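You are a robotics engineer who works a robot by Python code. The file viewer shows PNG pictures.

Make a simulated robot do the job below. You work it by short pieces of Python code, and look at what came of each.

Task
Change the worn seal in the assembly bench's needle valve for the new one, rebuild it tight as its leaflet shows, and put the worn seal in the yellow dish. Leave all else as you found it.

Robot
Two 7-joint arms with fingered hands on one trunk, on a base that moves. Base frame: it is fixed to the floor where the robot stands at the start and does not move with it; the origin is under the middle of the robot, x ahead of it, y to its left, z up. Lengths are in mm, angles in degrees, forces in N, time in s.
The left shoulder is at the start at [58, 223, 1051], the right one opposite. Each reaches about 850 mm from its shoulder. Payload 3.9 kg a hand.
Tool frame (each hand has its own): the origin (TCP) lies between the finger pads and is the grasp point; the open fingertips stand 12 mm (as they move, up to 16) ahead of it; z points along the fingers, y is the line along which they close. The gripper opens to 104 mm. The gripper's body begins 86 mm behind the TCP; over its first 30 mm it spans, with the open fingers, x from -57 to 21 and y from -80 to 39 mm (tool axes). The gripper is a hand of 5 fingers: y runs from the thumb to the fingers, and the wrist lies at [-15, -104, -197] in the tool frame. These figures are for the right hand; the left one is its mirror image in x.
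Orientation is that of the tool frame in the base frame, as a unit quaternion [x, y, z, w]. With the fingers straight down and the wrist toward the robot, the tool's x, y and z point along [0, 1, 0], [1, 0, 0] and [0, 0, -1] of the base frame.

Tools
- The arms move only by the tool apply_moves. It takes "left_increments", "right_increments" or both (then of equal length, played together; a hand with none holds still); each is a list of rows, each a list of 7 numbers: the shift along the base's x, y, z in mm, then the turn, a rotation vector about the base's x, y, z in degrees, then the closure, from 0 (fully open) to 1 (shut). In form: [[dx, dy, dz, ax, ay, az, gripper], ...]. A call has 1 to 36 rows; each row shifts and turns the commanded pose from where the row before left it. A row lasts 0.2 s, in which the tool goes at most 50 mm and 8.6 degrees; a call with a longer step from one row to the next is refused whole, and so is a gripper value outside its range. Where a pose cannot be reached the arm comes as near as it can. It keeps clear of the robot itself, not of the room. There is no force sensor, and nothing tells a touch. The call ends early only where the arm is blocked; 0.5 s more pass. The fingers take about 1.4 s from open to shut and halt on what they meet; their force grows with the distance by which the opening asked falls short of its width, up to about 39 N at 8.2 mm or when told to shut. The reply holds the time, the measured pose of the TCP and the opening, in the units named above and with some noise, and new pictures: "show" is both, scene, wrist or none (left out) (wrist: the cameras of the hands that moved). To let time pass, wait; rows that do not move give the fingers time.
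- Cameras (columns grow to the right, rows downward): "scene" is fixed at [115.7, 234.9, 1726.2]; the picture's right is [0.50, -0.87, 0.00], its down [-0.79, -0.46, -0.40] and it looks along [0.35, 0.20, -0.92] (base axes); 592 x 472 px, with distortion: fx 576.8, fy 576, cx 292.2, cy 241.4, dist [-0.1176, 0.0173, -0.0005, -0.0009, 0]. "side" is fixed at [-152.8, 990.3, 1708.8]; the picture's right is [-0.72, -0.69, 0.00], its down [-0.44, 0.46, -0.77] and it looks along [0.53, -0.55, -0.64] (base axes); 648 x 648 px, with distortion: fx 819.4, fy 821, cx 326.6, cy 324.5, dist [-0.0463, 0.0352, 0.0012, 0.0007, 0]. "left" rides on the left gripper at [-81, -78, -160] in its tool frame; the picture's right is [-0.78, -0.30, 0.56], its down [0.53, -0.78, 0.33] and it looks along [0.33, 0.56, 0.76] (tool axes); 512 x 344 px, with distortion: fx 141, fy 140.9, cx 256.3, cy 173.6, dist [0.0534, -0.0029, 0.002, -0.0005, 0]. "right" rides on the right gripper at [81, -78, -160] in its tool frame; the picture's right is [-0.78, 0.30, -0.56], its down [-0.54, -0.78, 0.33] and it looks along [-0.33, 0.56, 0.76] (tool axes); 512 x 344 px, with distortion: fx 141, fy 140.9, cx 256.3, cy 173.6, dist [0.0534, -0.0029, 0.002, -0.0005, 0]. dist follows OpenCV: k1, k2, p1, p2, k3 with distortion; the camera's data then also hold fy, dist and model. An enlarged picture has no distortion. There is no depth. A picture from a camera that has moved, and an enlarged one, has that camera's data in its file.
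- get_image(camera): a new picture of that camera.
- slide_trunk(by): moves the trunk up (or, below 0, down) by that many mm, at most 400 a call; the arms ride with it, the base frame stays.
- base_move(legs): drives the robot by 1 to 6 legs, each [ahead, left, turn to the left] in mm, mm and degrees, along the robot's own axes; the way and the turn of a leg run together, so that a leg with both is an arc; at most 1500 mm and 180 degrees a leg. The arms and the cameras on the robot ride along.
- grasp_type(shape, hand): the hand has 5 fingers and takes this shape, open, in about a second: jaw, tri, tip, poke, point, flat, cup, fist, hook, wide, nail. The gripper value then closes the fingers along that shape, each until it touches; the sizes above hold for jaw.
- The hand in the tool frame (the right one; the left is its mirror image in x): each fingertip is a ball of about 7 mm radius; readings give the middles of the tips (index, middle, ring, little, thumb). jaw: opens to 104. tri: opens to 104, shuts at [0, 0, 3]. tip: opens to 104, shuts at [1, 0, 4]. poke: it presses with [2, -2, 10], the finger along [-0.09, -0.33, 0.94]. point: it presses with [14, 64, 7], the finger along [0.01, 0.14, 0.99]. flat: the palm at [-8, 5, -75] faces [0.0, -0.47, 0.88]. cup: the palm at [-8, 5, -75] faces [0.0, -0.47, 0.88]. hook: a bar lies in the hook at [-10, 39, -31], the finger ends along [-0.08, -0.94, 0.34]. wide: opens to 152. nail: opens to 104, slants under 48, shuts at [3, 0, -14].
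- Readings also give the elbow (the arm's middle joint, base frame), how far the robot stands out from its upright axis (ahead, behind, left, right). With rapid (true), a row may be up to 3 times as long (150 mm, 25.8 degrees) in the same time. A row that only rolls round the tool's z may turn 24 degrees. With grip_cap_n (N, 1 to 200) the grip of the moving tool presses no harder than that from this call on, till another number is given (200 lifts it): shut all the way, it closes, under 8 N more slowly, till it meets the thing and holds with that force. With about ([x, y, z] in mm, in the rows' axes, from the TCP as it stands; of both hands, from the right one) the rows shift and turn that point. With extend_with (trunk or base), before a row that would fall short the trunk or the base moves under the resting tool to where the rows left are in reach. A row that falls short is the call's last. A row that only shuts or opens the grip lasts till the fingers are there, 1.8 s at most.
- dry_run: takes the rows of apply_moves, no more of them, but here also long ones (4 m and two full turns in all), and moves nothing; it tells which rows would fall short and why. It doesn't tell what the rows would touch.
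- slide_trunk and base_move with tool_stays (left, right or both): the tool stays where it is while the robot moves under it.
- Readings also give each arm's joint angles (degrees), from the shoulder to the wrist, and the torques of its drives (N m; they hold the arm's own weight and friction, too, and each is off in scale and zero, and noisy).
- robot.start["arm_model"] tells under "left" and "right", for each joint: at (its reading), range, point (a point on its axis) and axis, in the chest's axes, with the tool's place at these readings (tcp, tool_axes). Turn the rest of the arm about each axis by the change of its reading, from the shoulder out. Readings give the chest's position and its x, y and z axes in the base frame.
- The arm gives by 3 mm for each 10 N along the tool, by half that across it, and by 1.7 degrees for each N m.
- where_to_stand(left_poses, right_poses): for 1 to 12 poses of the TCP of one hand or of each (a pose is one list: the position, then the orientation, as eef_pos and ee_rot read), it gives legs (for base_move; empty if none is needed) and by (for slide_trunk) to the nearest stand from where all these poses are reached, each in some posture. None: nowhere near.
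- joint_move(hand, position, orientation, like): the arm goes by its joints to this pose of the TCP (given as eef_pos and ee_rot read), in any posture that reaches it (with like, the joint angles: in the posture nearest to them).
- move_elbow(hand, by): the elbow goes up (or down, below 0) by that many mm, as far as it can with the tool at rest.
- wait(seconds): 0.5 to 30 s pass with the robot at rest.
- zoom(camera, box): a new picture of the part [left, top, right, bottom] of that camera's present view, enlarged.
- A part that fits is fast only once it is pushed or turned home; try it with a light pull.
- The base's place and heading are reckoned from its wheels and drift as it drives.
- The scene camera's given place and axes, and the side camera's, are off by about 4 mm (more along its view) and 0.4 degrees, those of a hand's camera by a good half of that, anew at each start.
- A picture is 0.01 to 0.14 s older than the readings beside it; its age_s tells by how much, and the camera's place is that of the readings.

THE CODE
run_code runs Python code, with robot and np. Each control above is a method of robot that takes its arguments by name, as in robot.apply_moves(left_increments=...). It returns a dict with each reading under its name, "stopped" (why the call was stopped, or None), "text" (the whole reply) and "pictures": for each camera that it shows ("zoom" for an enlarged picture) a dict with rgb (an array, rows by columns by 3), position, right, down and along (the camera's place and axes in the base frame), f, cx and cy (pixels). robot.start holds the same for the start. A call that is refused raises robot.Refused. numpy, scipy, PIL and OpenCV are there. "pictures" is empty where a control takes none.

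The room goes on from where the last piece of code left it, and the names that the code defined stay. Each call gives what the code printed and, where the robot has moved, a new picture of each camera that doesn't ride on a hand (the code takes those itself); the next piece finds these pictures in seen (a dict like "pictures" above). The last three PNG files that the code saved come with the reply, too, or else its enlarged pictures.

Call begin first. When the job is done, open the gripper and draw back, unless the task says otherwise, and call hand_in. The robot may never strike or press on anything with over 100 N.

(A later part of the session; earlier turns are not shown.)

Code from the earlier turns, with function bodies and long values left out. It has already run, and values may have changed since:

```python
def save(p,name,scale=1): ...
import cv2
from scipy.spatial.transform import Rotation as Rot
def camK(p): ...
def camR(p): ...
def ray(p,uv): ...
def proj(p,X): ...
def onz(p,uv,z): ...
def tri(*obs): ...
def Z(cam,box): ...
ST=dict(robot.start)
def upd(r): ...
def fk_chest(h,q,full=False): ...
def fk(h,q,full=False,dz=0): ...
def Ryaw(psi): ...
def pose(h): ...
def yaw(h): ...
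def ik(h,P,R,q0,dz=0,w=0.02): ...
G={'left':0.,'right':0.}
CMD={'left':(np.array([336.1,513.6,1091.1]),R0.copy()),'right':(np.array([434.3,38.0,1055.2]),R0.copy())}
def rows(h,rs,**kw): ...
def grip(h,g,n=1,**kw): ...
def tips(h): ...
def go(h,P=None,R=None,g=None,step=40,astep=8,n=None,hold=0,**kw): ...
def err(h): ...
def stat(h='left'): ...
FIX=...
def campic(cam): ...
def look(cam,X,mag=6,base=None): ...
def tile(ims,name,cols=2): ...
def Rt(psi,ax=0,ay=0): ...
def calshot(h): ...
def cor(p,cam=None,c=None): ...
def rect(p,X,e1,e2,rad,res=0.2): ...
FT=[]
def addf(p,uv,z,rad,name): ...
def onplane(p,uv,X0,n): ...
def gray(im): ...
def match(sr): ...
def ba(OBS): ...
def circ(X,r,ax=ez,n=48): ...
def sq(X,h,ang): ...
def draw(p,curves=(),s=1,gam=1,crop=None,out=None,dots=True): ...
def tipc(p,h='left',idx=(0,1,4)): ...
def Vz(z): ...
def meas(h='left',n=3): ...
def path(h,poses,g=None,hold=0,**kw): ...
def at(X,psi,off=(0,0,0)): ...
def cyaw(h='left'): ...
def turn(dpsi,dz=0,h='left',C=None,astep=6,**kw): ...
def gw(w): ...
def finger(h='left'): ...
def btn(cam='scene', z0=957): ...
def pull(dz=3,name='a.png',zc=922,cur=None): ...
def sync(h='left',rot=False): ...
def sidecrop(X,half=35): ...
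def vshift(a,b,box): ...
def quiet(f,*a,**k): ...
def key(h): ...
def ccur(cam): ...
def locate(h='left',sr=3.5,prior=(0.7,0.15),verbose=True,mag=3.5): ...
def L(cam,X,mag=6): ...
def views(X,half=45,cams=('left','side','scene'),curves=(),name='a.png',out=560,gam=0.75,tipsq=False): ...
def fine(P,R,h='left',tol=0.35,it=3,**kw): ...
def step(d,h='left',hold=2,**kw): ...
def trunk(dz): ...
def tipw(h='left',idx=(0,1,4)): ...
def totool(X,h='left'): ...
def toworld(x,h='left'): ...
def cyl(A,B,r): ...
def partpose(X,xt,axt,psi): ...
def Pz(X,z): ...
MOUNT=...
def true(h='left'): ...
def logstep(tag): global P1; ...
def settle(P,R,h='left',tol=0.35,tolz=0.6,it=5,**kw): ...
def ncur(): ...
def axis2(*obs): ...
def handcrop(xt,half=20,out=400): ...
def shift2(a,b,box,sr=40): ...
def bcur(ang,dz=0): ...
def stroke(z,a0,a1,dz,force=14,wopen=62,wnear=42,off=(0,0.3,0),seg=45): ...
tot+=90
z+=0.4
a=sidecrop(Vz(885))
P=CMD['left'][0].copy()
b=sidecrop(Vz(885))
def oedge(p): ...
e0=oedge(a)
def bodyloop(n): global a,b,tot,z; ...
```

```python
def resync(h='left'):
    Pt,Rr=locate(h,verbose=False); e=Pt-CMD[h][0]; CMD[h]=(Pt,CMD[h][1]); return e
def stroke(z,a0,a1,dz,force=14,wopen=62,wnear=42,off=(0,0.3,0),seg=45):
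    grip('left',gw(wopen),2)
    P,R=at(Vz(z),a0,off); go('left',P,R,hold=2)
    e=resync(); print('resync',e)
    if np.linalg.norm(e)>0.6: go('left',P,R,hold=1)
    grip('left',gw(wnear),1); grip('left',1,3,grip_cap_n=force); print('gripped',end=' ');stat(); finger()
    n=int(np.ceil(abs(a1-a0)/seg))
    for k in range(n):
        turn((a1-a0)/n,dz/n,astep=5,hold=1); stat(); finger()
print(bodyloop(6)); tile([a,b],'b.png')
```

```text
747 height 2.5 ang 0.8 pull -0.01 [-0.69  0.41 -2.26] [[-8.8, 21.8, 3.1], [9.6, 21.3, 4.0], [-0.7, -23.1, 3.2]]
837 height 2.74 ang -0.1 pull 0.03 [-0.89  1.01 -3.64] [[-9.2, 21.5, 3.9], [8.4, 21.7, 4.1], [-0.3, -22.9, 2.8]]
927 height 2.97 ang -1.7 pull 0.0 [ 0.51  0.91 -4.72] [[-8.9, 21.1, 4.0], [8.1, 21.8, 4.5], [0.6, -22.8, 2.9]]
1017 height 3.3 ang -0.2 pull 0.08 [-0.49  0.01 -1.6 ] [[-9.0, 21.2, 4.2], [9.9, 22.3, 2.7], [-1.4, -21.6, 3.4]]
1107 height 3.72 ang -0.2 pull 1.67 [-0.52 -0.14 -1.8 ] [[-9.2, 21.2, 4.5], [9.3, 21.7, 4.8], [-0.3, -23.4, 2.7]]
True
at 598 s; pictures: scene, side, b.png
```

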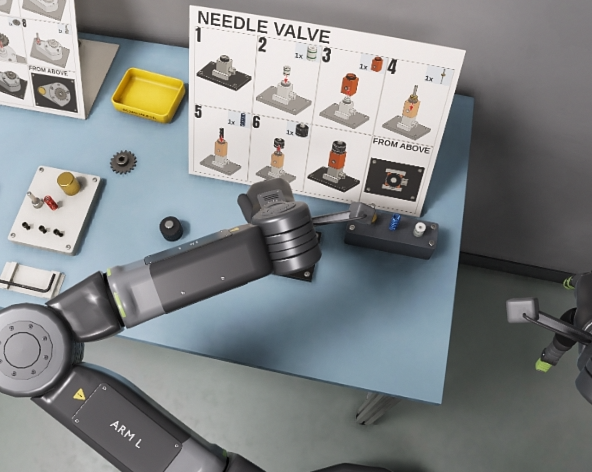

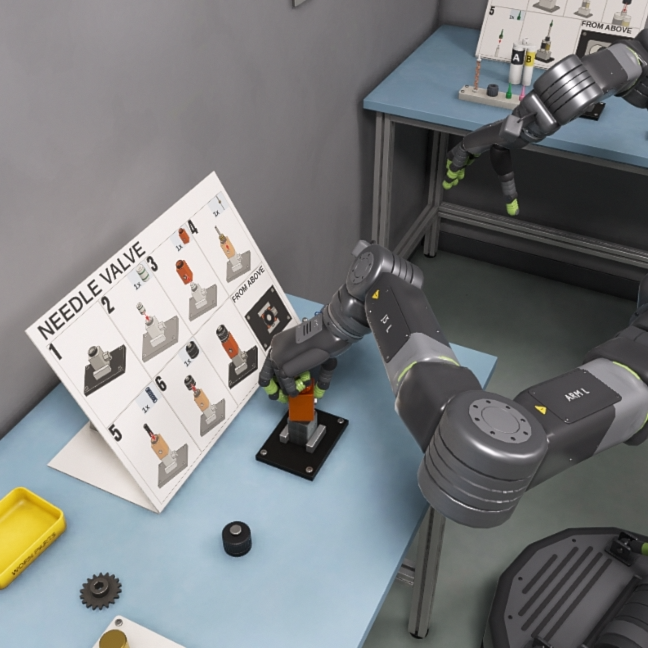

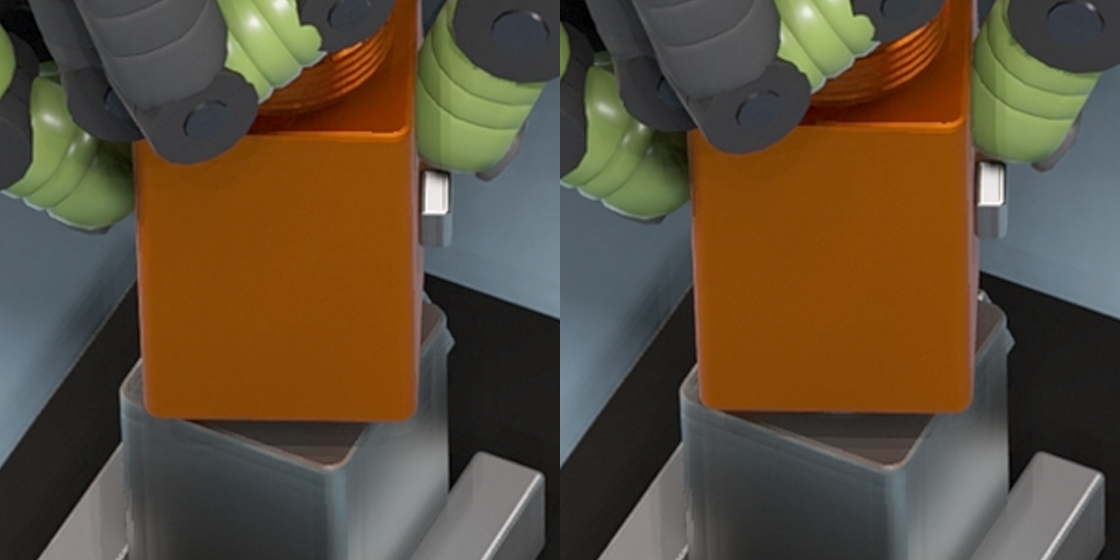

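```python
P=CMD['left'][0].copy()
go('left',P+[0,0,12],step=2,hold=1); go('left',P+[0,0,38],step=4,hold=2); stat(); finger(); locate()
ps=views(Vz(915),half=60,name='a.png',cams=('left','side'),out=760);
```

```text
left P [428.7 435.5 960.6] yaw 45.1 err [ 1.18 -0.64 -1.1 ] [-0.13 -0.32  0.08] w 27.3 q [  8. 110.  14. 123.  76. -83.  83.]
  tips [[-9.2, 21.2, 4.5], [9.3, 21.7, 4.8], [-0.3, -23.4, 2.7]] tq [6.64, 10.9, 6.25, -2.59, -0.96, 0.17, -0.03]
locate left 26 marks, med 0.06 true [428.75 436.65 960.6 ] reading [428.7 435.5 960.6] true-cmd [ 1.24  0.51 -1.1 ] [-0.16 -0.2   0.13]
at 602 s; pictures: scene, side, a.png
```

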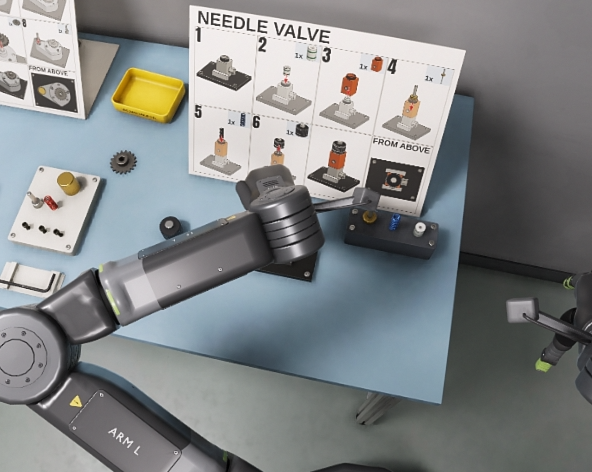

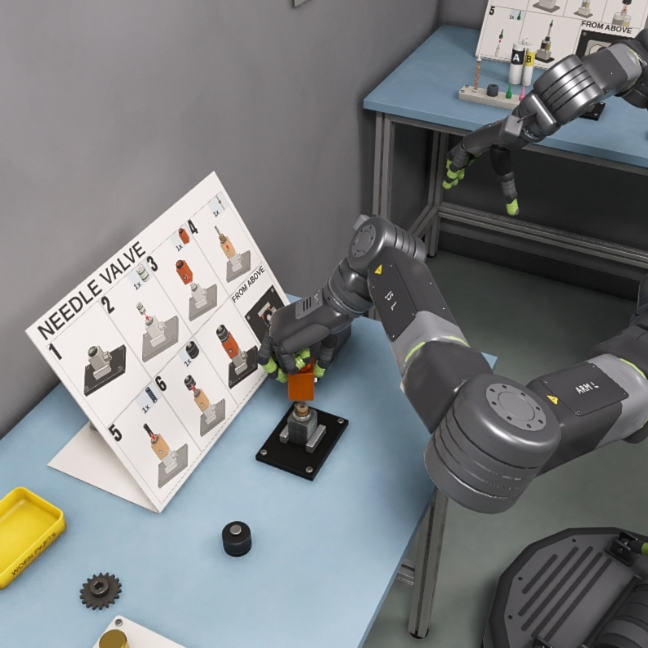

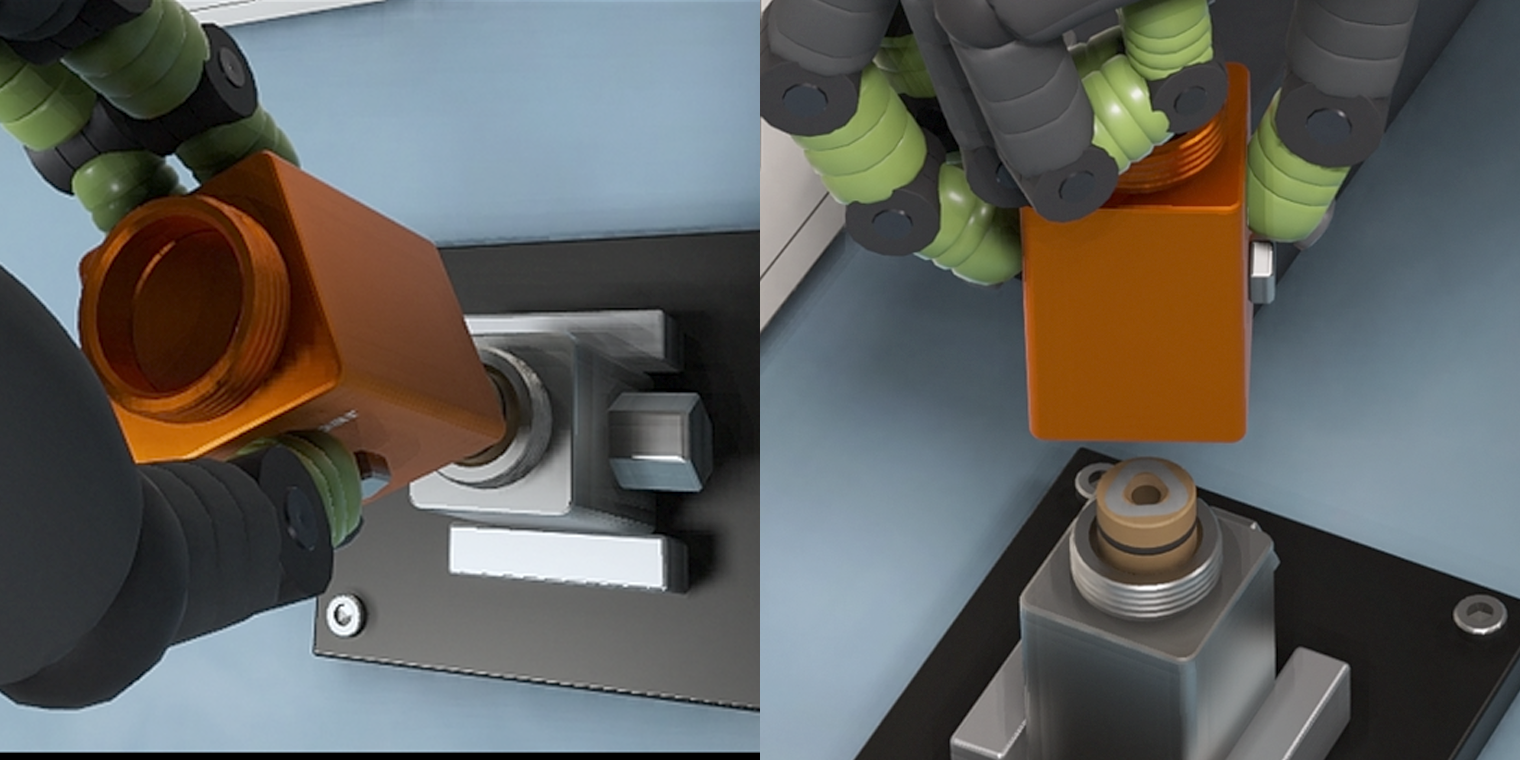

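```python
resync()
BODYP=np.array([392,552,0.])
go('left',CMD['left'][0]+[0,0,10],step=10)
go('left',*at(Pz(BODYP,970),18,(0,0.3,0)),step=20,astep=5)
go('left',*at(Pz(BODYP,868),18,(0,0.3,0)),step=15,hold=2); locate()
def bcur2(X,zb,ang): return [sq(Pz(X,zb+50),16.5,ang),sq(Pz(X,zb),16.5,ang)]
ps=views(Pz(BODYP,845),half=50,name='a.png',curves=bcur2(BODYP,823.7,18),out=560);
```

```text
locate left 7 marks, med 0.06 true [391.05 551.08 868.76] reading [390.7 550.6 869.4] true-cmd [-0.67 -0.82  0.76] [-0.26 -0.04 -0.01]
at 606 s; pictures: scene, side, a.png
```

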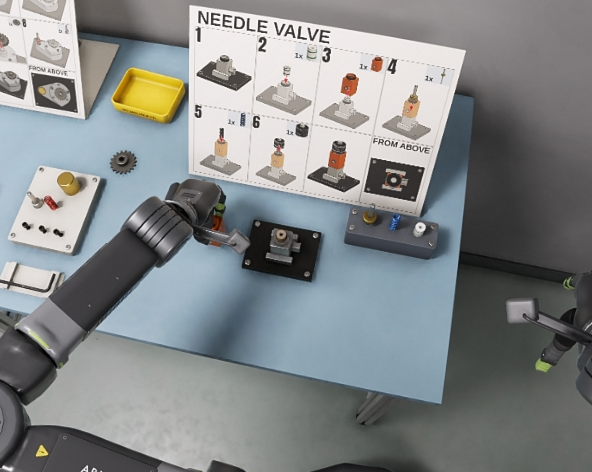

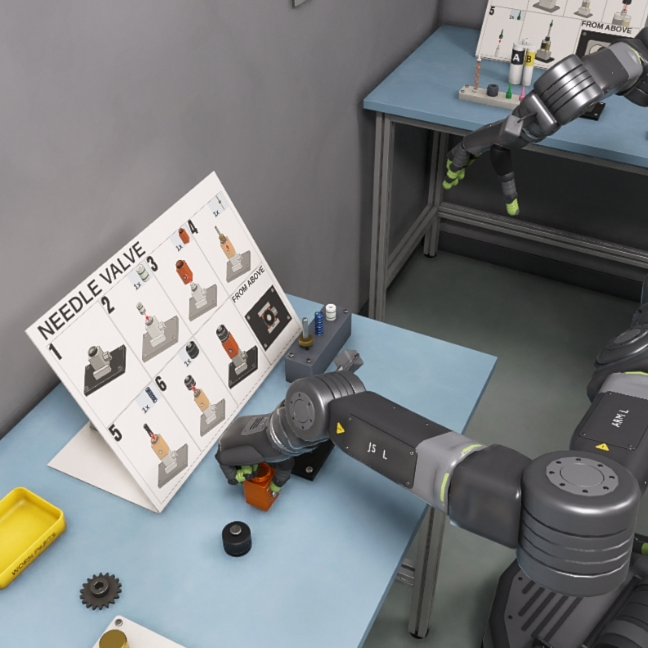

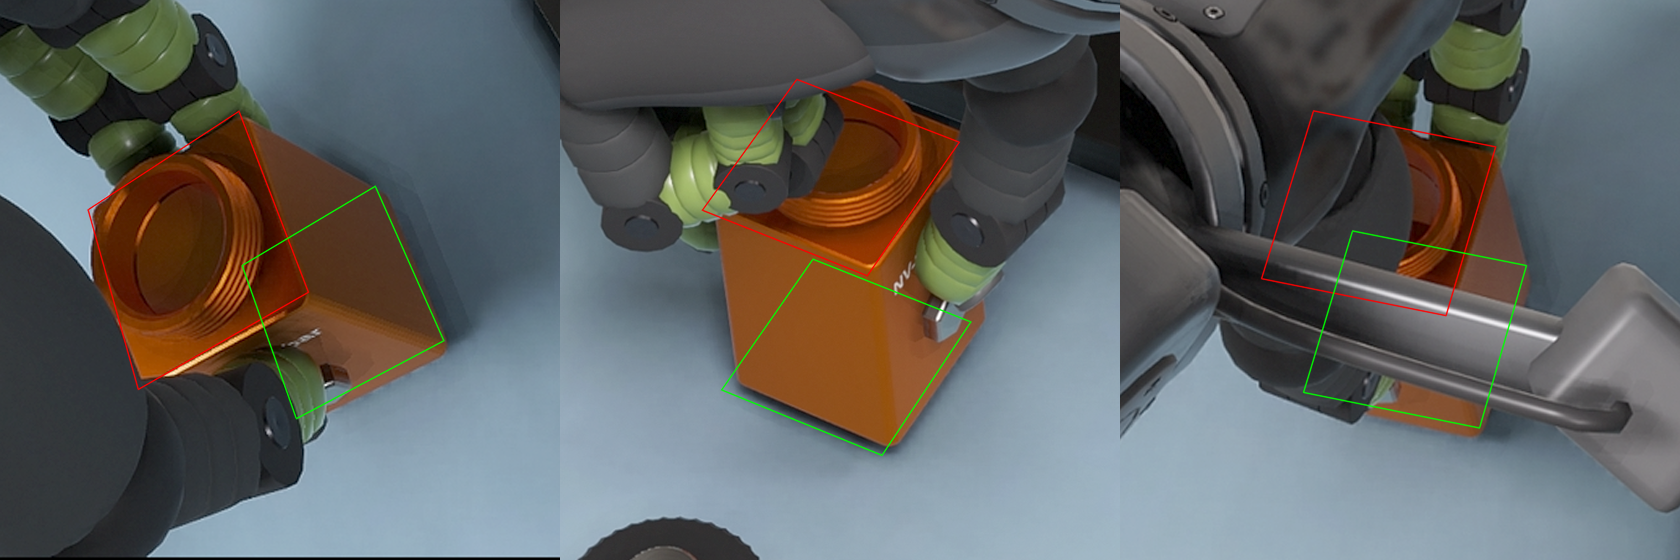

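```python
for zz in(863,861.3,860.3):
    go('left',*at(Pz(BODYP,zz),18,(0,0.3,0)),n=2,hold=1); stat(); finger()
grip('left',gw(56),2); stat()
go('left',CMD['left'][0]+[0,0,45],step=10)
go('left',Vz(950),0,step=20,hold=2); print(resync())
ps=views(Pz(BODYP,845),half=50,name='a.png',cams=('side','scene'),curves=bcur2(BODYP,817.3,18),out=500);
ps=views(Vz(880),half=25,name='b.png',curves=[circ(Vz(888),8),circ(Vz(878),12)],out=600);
```

```text
left P [391.8 552.4 864.2] yaw 18.1 err [0.09 0.49 1.2 ] [-0.13 -0.19  0.07] w 28.6 q [ 54. 112. -56. 112.  81. -42.  33.]
  tips [[-9.2, 21.2, 4.5], [9.3, 21.7, 4.8], [1.0, -22.1, 3.0]] tq [3.54, 9.57, 6.9, -1.3, -0.48, 0.77, -0.03]
left P [390.4 551.9 861.3] yaw 18.1 err [-1.31 -0.01  0.  ] [-0.16 -0.03  0.07] w 28.2 q [ 54. 112. -56. 112.  81. -42.  33.]
  tips [[-9.2, 21.2, 4.5], [9.3, 21.7, 4.8], [1.0, -22.1, 3.0]] tq [3.44, 9.62, 7.05, -1.45, -0.41, 0.78, -0.04]
left P [391.1 550.9 859.9] yaw 18.1 err [-0.61 -1.01 -0.4 ] [-0.13 -0.19  0.07] w 28.5 q [ 54. 112. -56. 112.  81. -42.  33.]
  tips [[-9.2, 21.2, 4.5], [9.3, 21.7, 4.8], [1.0, -22.1, 3.0]] tq [3.21, 9.77, 6.3, -1.9, -0.31, 0.69, -0.1]
left P [390.9 551.4 859.6] yaw 18.1 err [-0.81 -0.51 -0.7 ] [-0.16 -0.03  0.07] w 56.6 q [ 54. 112. -56. 112.  81. -42.  33.]
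[-0.09  0.03 -0.22]
at 614 s; pictures: scene, side, a.png, b.png
```

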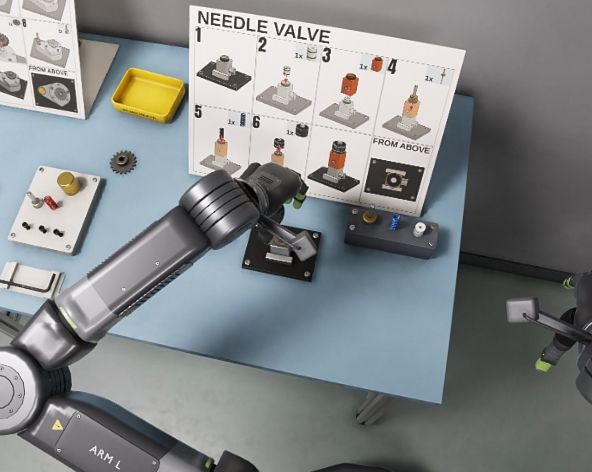

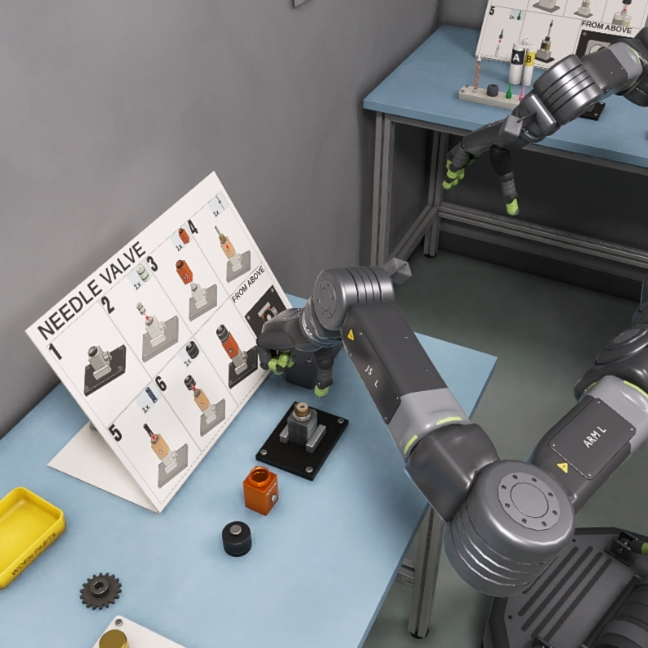

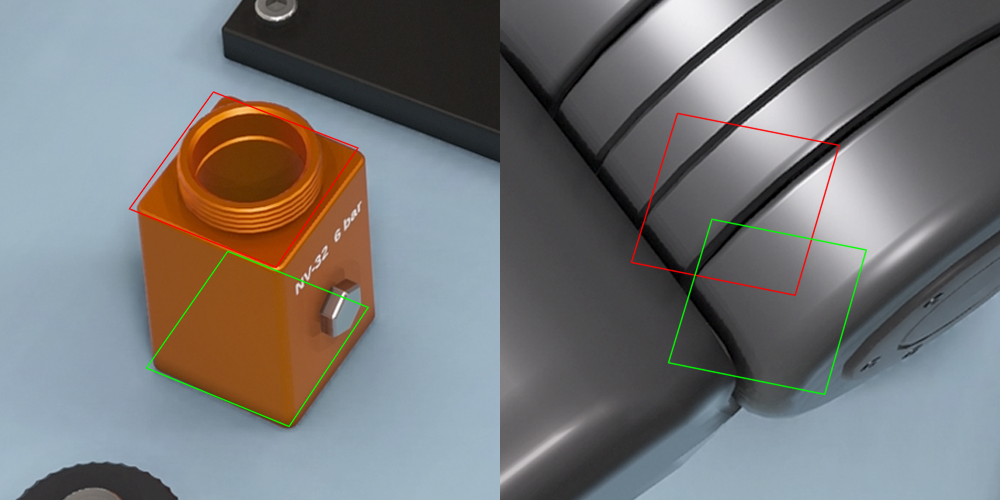

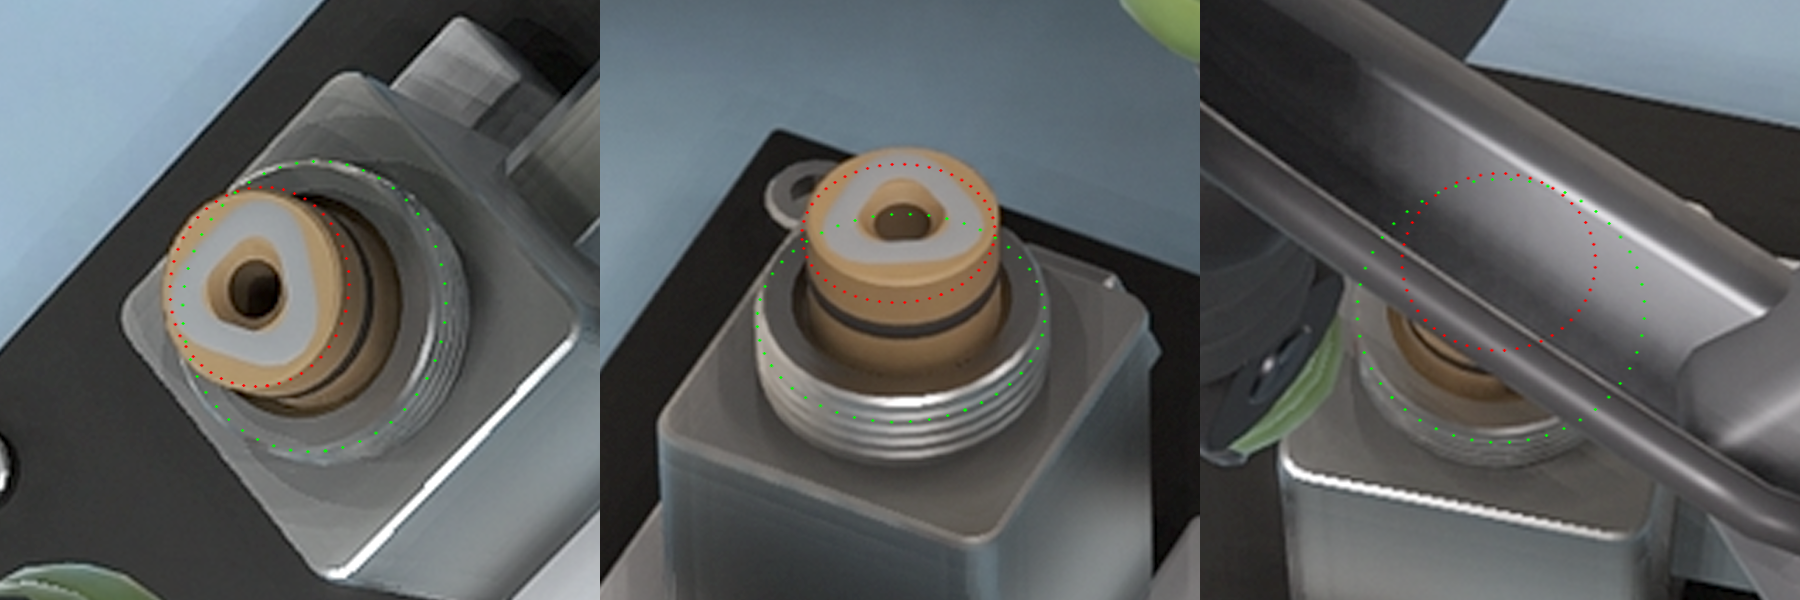

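```python
print(tri((ps[0],(249,287)),(ps[1],(302,215))), tri((ps[0],(314,306)),(ps[1],(302,312))))
tile([draw(p,[circ(Vz(890),8),circ(Vz(878.3),12),circ(Vz(878.3),9.2),sq(Vz(872),15,18)]) for p in ps[:2]],'c.png')
grip('left',gw(34),2)
settle(*at(Vz(892.8),0,(0,1.2,0)),step=8,tolz=0.4)
views(Vz(885),half=26,name='a.png',cams=('left','side'),curves=[circ(Vz(890),8)],out=600);
grip('left',1,10,grip_cap_n=7); stat(); finger(); locate()
views(Vz(885),half=26,name='b.png',cams=('left','side'),curves=[circ(Vz(890),8)],out=600,tipsq=True);
```

```text
(array([427.55, 436.31, 890.32]), [0.1, 0.1]) (array([427.88, 436.16, 878.36]), [0.2, 0.2])
settle tries 4 true [427.05 436.62 893.01] err [0.15 0.22 0.21] [-0.07  0.29  0.26]
left P [428.8 436.8 894. ] yaw 0.2 err [1.9 0.4 1.2] [-0.16  0.    0.16] w 9.3 q [ 50. 102. -38. 120.  82. -54.  28.]
  tips [[-8.9, 9.5, 4.2], [8.0, 12.9, 5.1], [0.1, -12.9, 1.6]] tq [4.37, 9.73, 5.48, -0.43, -0.01, -0.11, -0.11]
locate left 16 marks, med 0.06 true [428.44 436.53 893.51] reading [428.8 436.8 894. ] true-cmd [1.54 0.13 0.71] [-0.04 -0.01  0.23]
at 625 s; pictures: scene, side, c.png, a.png, b.png
```

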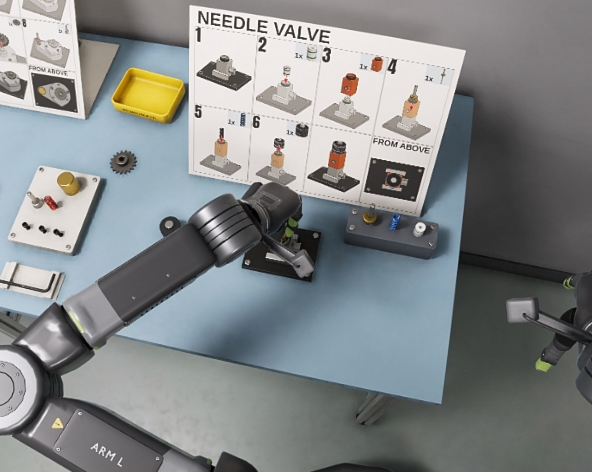

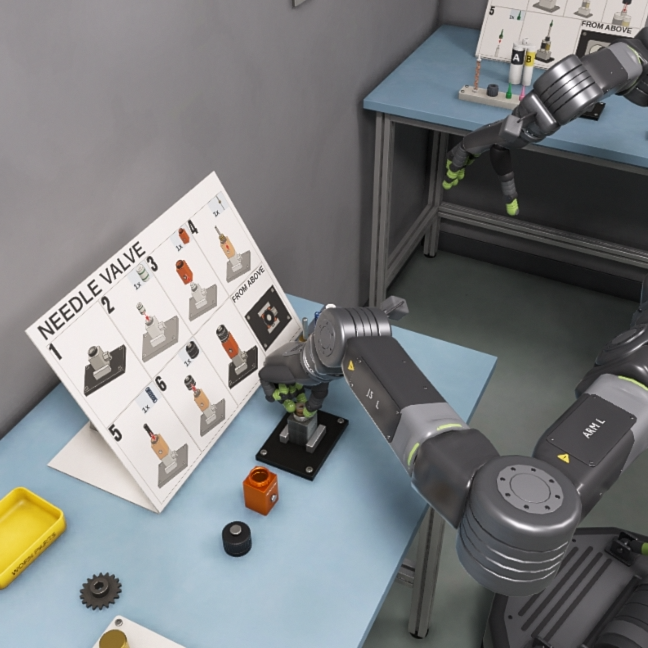

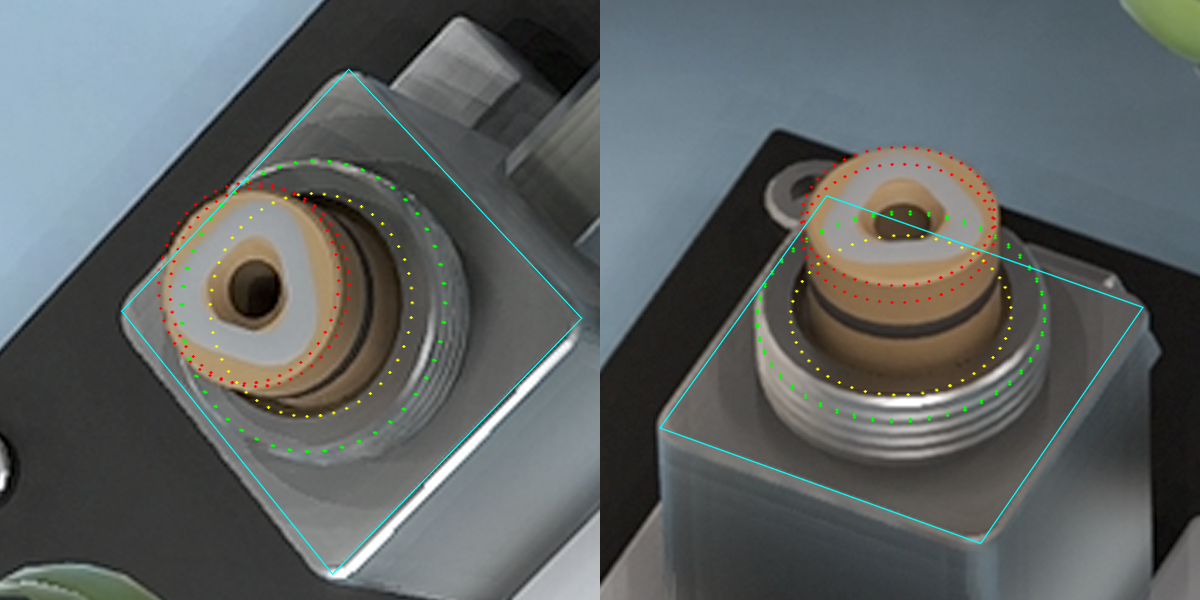

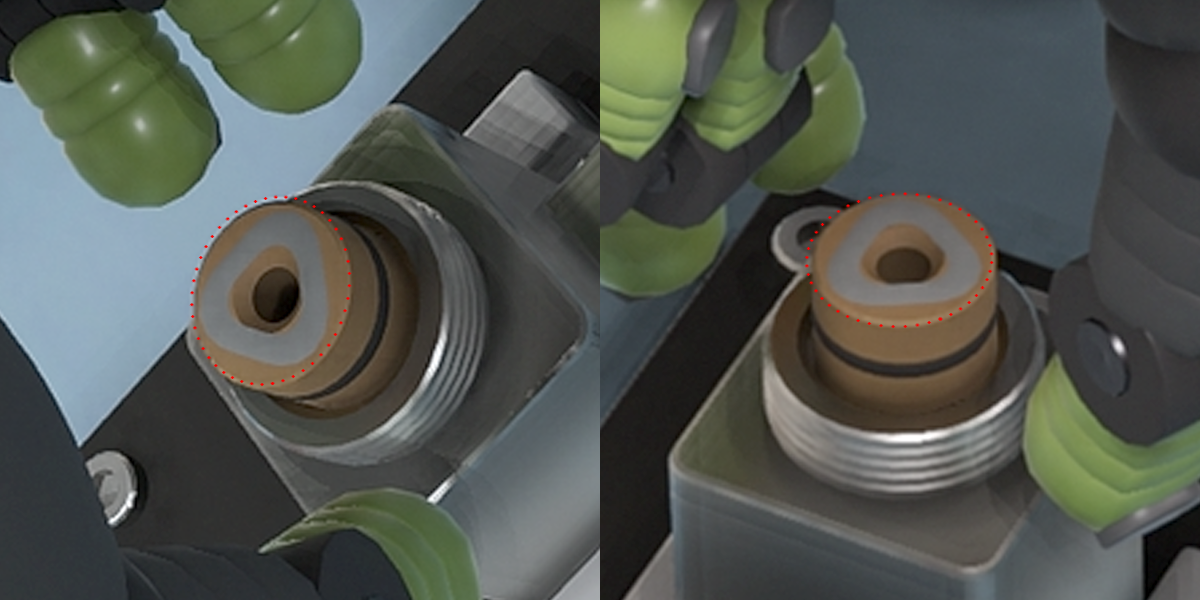

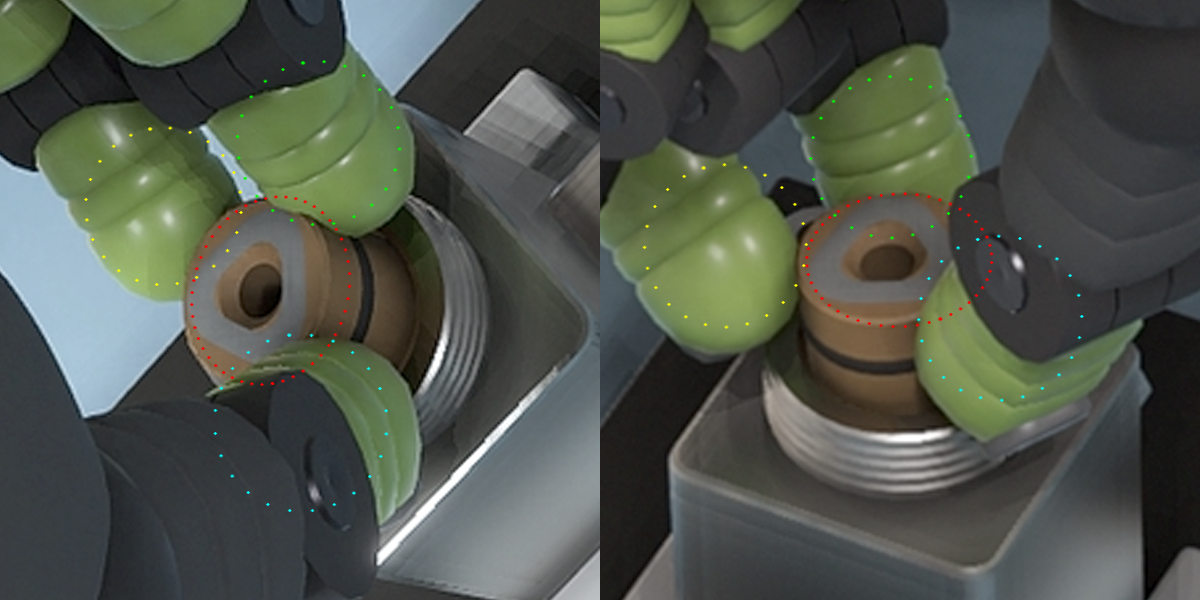

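```python
go('left',CMD['left'][0]+[0.8,0.3,4.5],n=3,hold=3); stat(); finger(); locate()
views(Vz(885),half=26,name='b.png',cams=('left','side'),curves=[circ(Vz(890),8)],out=600);
```

```text
left P [427.3 436.2 897.4] yaw 0.2 err [-0.4 -0.5  0.1] [-0.08  0.08  0.16] w 6.4 q [ 50. 101. -38. 120.  83. -55.  28.]
  tips [[-9.2, 7.8, 4.0], [9.0, 10.4, 4.8], [-1.0, -13.8, 2.6]] tq [4.9, 9.18, 6.19, -1.52, -0.48, 0.42, -0.18]
locate left 16 marks, med 0.06 true [428.23 436.87 897.82] reading [427.3 436.2 897.4] true-cmd [0.53 0.17 0.52] [-0.15  0.18  0.23]
at 626 s; pictures: scene, side, b.png
```

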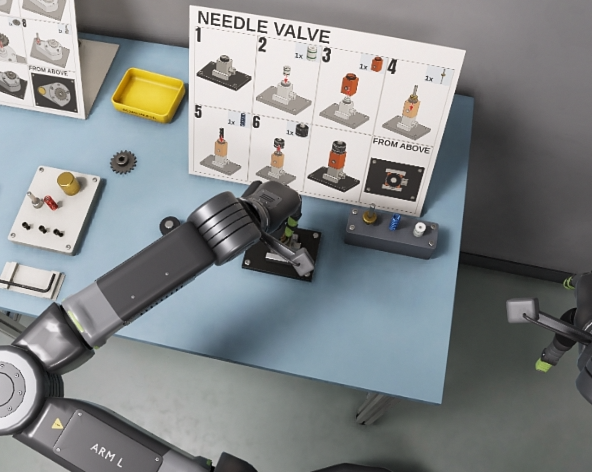

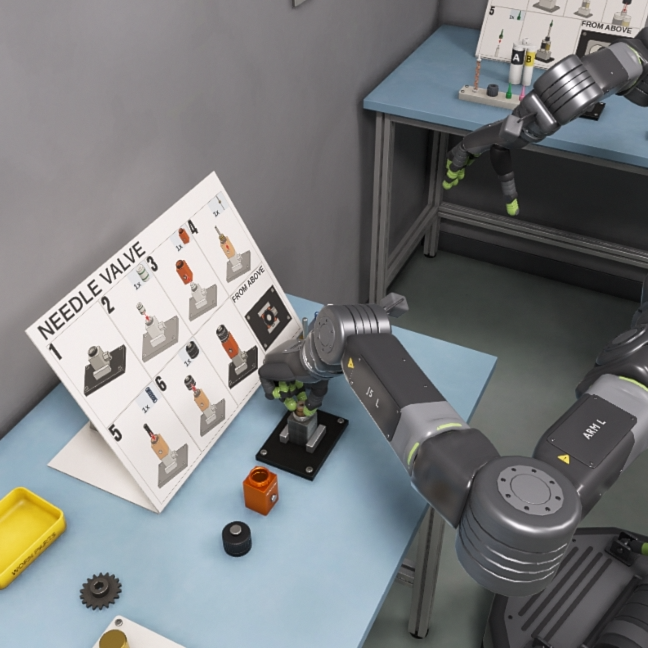

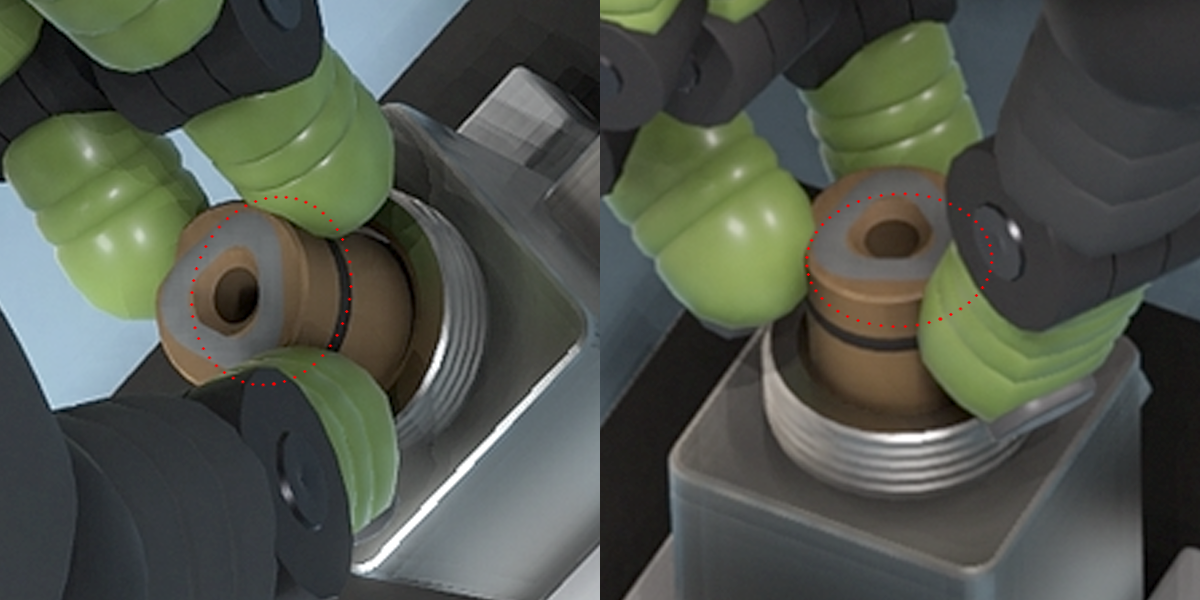

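```python
go('left',CMD['left'][0]+[0,0,10],step=2,hold=6); stat(); finger(); locate()
views(Vz(892),half=26,name='b.png',cams=('left','side'),out=500);
pd=views(np.array([575,815,835.]),half=85,name='a.png',cams=('side','scene'),out=700);
```

```text
left P [427.2 437.5 908.5] yaw 0.2 err [-0.5  0.8  1.2] [0.   0.16 0.16] w 7.1 q [ 51. 101. -36. 119.  84. -57.  27.]
  tips [[-8.8, 8.3, 5.1], [8.8, 11.6, 3.7], [0.3, -12.8, 2.9]] tq [5.12, 8.97, 6.51, -1.25, -0.35, 0.65, -0.08]
locate left 17 marks, med 0.08 true [428.13 437.43 907.53] reading [427.2 437.5 908.5] true-cmd [0.43 0.73 0.23] [-0.15  0.22  0.22]
at 628 s; pictures: scene, side, b.png, a.png
```

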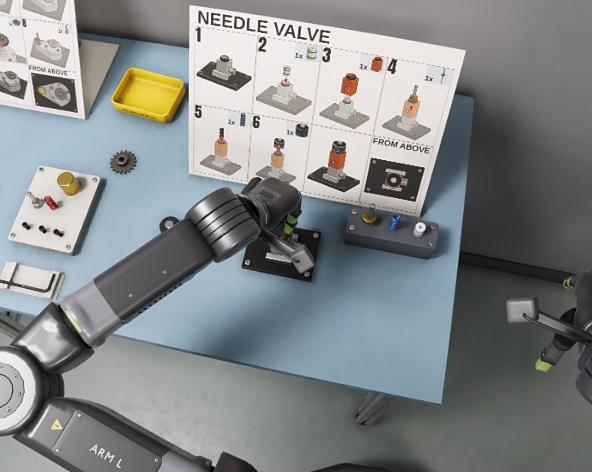

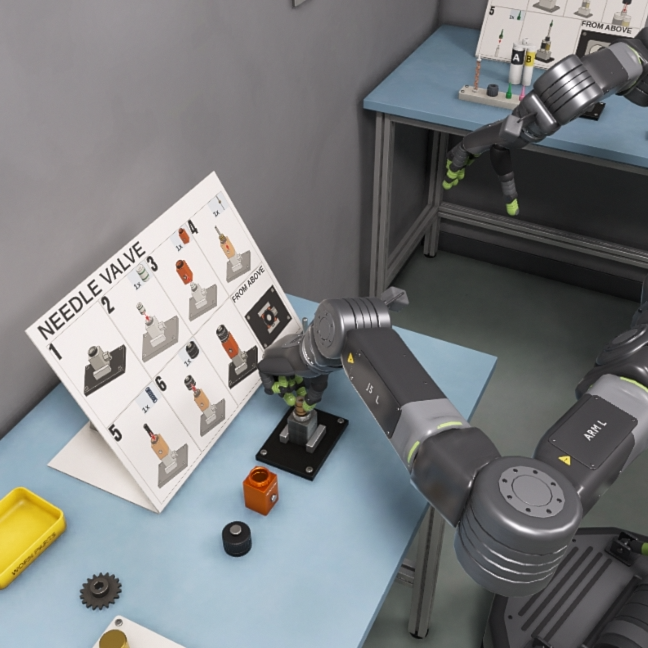

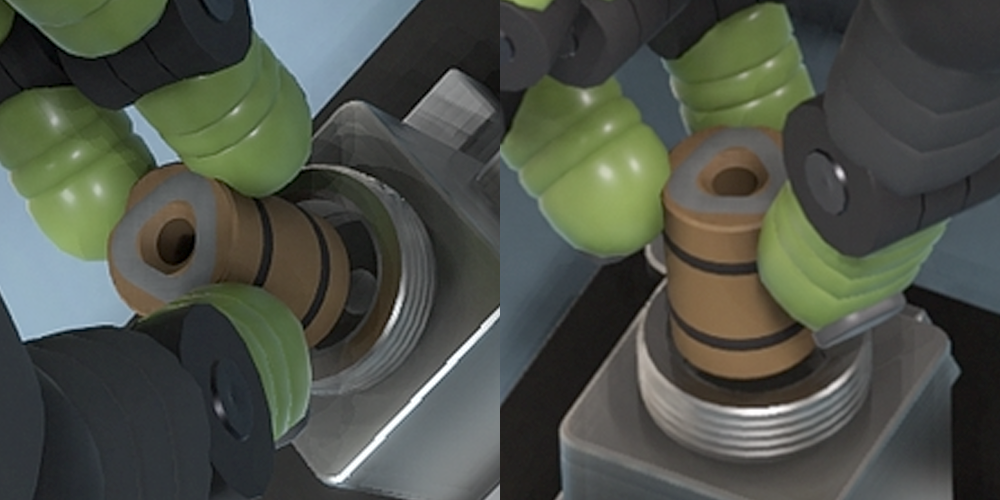

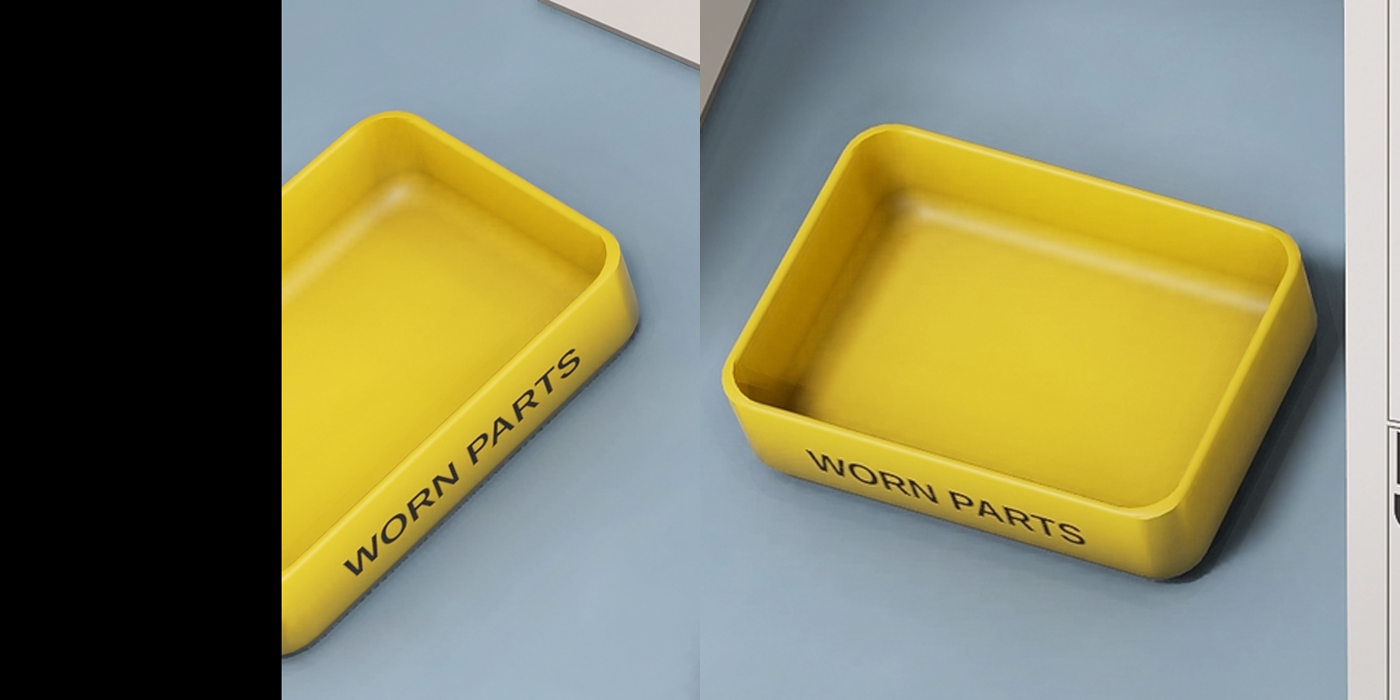

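```python
BR,e=tri((pd[0],(395,115)),(pd[1],(588,238))); FR,e2=tri((pd[0],(614,250)),(pd[1],(462,508))); print(BR,e,FR,e2)
zr=(BR[2]+FR[2])/2
FL=onz(pd[1],(32,392),zr); BL=onz(pd[1],(180,131),zr); DISH=(BR+FR+FL+BL)/4; print(FL,BL,DISH)
LX=np.array([f['X'] for f in FT if f['name']=='L']); c=LX.mean(0); ln=np.linalg.svd(LX-c)[2][2]; ln*=np.sign(ln[2])
LC=[onplane(cor(FIX['scene'],'scene'),(190,6),c,ln),onplane(cor(FIX['scene'],'scene'),(465,51),c,ln),onplane(cor(FIX['scene'],'scene'),(420,216),c,ln),onplane(cor(FIX['side'],'side'),(160,513),c,ln)]
print(np.array(LC))
g=np.linspace(0,1,30); LP=np.array([(1-a)*((1-b)*LC[0]+b*LC[1])+a*((1-b)*LC[3]+b*LC[2]) for a in g for b in g])
def leafdist(X): return np.linalg.norm(LP-X,axis=1).min()
def Rlean(psi,lean,az):
    return Rot.from_rotvec(np.radians(lean)*np.array([np.sin(np.radians(az)),-np.cos(np.radians(az)),0])).as_matrix()@Ryaw(psi)
q=np.array(ST['left_joint angles'])
for psi in (0,20,40):
  for lean in (0,15,25,35):
    X=np.array([572,805,850.]); R=Rlean(psi,lean,50)
    q2,e=ik('left',X,R,q); pts=fk('left',q2,True)[2]
    print(psi,lean,q2.round(0),round(e,1),'cam',round(leafdist(X+R@MOUNT['left'][0])),'wrist',round(leafdist(X+R@[15,-104,-197])),'fore',round(min(leafdist(pts[3]*t+pts[5]*(1-t)) for t in g)),pts[3].round(0))
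```

```text
[621.35 774.   849.55] [1.9, 1.9] [544.91 757.54 847.09] [0.0, 0.0]
[520.06 864.62 848.32] [600.67 880.91 848.32] [571.75 819.27 848.32]
[[ 614.8   705.63 1081.27]
 [ 746.1   307.54 1080.79]
 [ 603.39  259.78  826.7 ]
 [ 469.94  660.39  825.06]]
0 0 [ 92.  57. -41.   7.  77. -56. -59.] 63.8 cam 79 wrist 170 fore 156 [ 247.  492. 1042.]
0 15 [ 89.  58. -36.   7.  81. -50. -69.] 31.8 cam 75 wrist 160 fore 154 [ 244.  493. 1033.]
0 25 [ 86.  58. -32.   7.  86. -45. -78.] 12.4 cam 71 wrist 155 fore 153 [ 241.  494. 1025.]
0 35 [ 70.  62. -25.  23.  94. -38. -79.] 0.1 cam 64 wrist 150 fore 150 [207. 508. 986.]
20 0 [ 93.  56. -40.   7.  66. -51. -36.] 44.7 cam 44 wrist 144 fore 140 [ 254.  486. 1042.]
20 15 [ 90.  56. -42.   7.  76. -42. -45.] 12.1 cam 47 wrist 138 fore 137 [ 251.  488. 1032.]
20 25 [ 73.  63. -39.  27.  80. -34. -36.] 0.1 cam 48 wrist 134 fore 134 [207. 510. 994.]
20 35 [ 59.  70. -39.  42.  79. -19. -25.] 0.1 cam 43 wrist 129 fore 129 [164. 525. 980.]
40 0 [ 94.  54. -49.   7.  59. -48.  -9.] 32.2 cam 9 wrist 114 fore 119 [ 265.  478. 1043.]
40 15 [ 86.  58. -51.  17.  63. -39.  -5.] 0.2 cam 22 wrist 112 fore 113 [ 245.  491. 1019.]
40 25 [ 68.  67. -45.  40.  50. -31.  18.] 0.0 cam 24 wrist 111 fore 111 [187. 518. 989.]
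40 35 [ 53.  68. -32.  50.  28. -24.  39.] 0.0 cam 23 wrist 106 fore 106 [160. 523. 965.]
at 628 s; pictures: none, as the robot has not moved
```

```python
go('left',CMD['left'][0]+[0,0,25],step=6,hold=1)
def dry(h,poses):
    P0,Rc=CMD[h]; rs=[]
    for P,R in poses:
        rs.append([float(x) for x in [*(np.array(P)-P0),*Rot.from_matrix(R@Rc.T).as_rotvec(degrees=True),G[h]]]); P0,Rc=np.array(P),R
    return robot.dry_run(**{h+'_increments':rs})['text']
for psi,lean in((10,15),(10,25),(5,20)):
    R=Rlean(psi,lean,50)
    print(psi,lean,dry('left',[([400,600,935],Ryaw(0)),([450,800,920],R),([565,822,900],R),([565,822,850],R)])[:600])
    r=robot.where_to_stand(left_poses=[[565,822,850,*Rot.from_matrix(R).as_quat()],[565,822,890,*Rot.from_matrix(R).as_quat()]]); print(r['text'])
save(seen['side'],'a.png',0.3)
```

```text
10 15 left hand would fall short: row 3, 4 (row 3: the arm is stretched; short by 58.0 mm and 0.0 degrees; no clear posture reaches the last pose from here; it does with the base 71.0 mm ahead and 71.0 to the left; with extend_with the robot looks for a place from which the rows are in reach)
left fingertips at the last pose, as now bent (base frame): [[575.0, 816.0, 846.0], [574.0, 833.0, 850.0], [545.0, 833.0, 915.0], [541.0, 843.0, 922.0], [553.0, 821.0, 845.0]]
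legs: [[0.0, 225.0, 0.0]]
by: 0.0
10 25 left hand would fall short: row 3, 4 (row 3: the arm is stretched; short by 15.0 mm and 0.0 degrees; the last pose is in reach with the trunk moved by -50.0 mm; with extend_with the robot looks for a place from which the rows are in reach)
left fingertips at the last pose, as now bent (base frame): [[576.0, 816.0, 846.0], [574.0, 833.0, 853.0], [537.0, 825.0, 914.0], [533.0, 833.0, 921.0], [553.0, 822.0, 844.0]]
legs: [[0.0, 150.0, 0.0]]
by: -100.0
5 20 left hand would fall short: row 3, 4 (row 3: the arm is stretched; short by 47.0 mm and 0.0 degrees; no clear posture reaches the last pose from here; it does with the base 71.0 mm ahead and 71.0 to the left; with extend_with the robot looks for a place from which the rows are in reach)
left fingertips at the last pose, as now bent (base frame): [[575.0, 815.0, 846.0], [575.0, 832.0, 852.0], [543.0, 829.0, 915.0], [540.0, 839.0, 922.0], [553.0, 822.0, 844.0]]
legs: [[0.0, 225.0, 0.0]]
by: 0.0
at 630 s; pictures: scene, side, a.png
```

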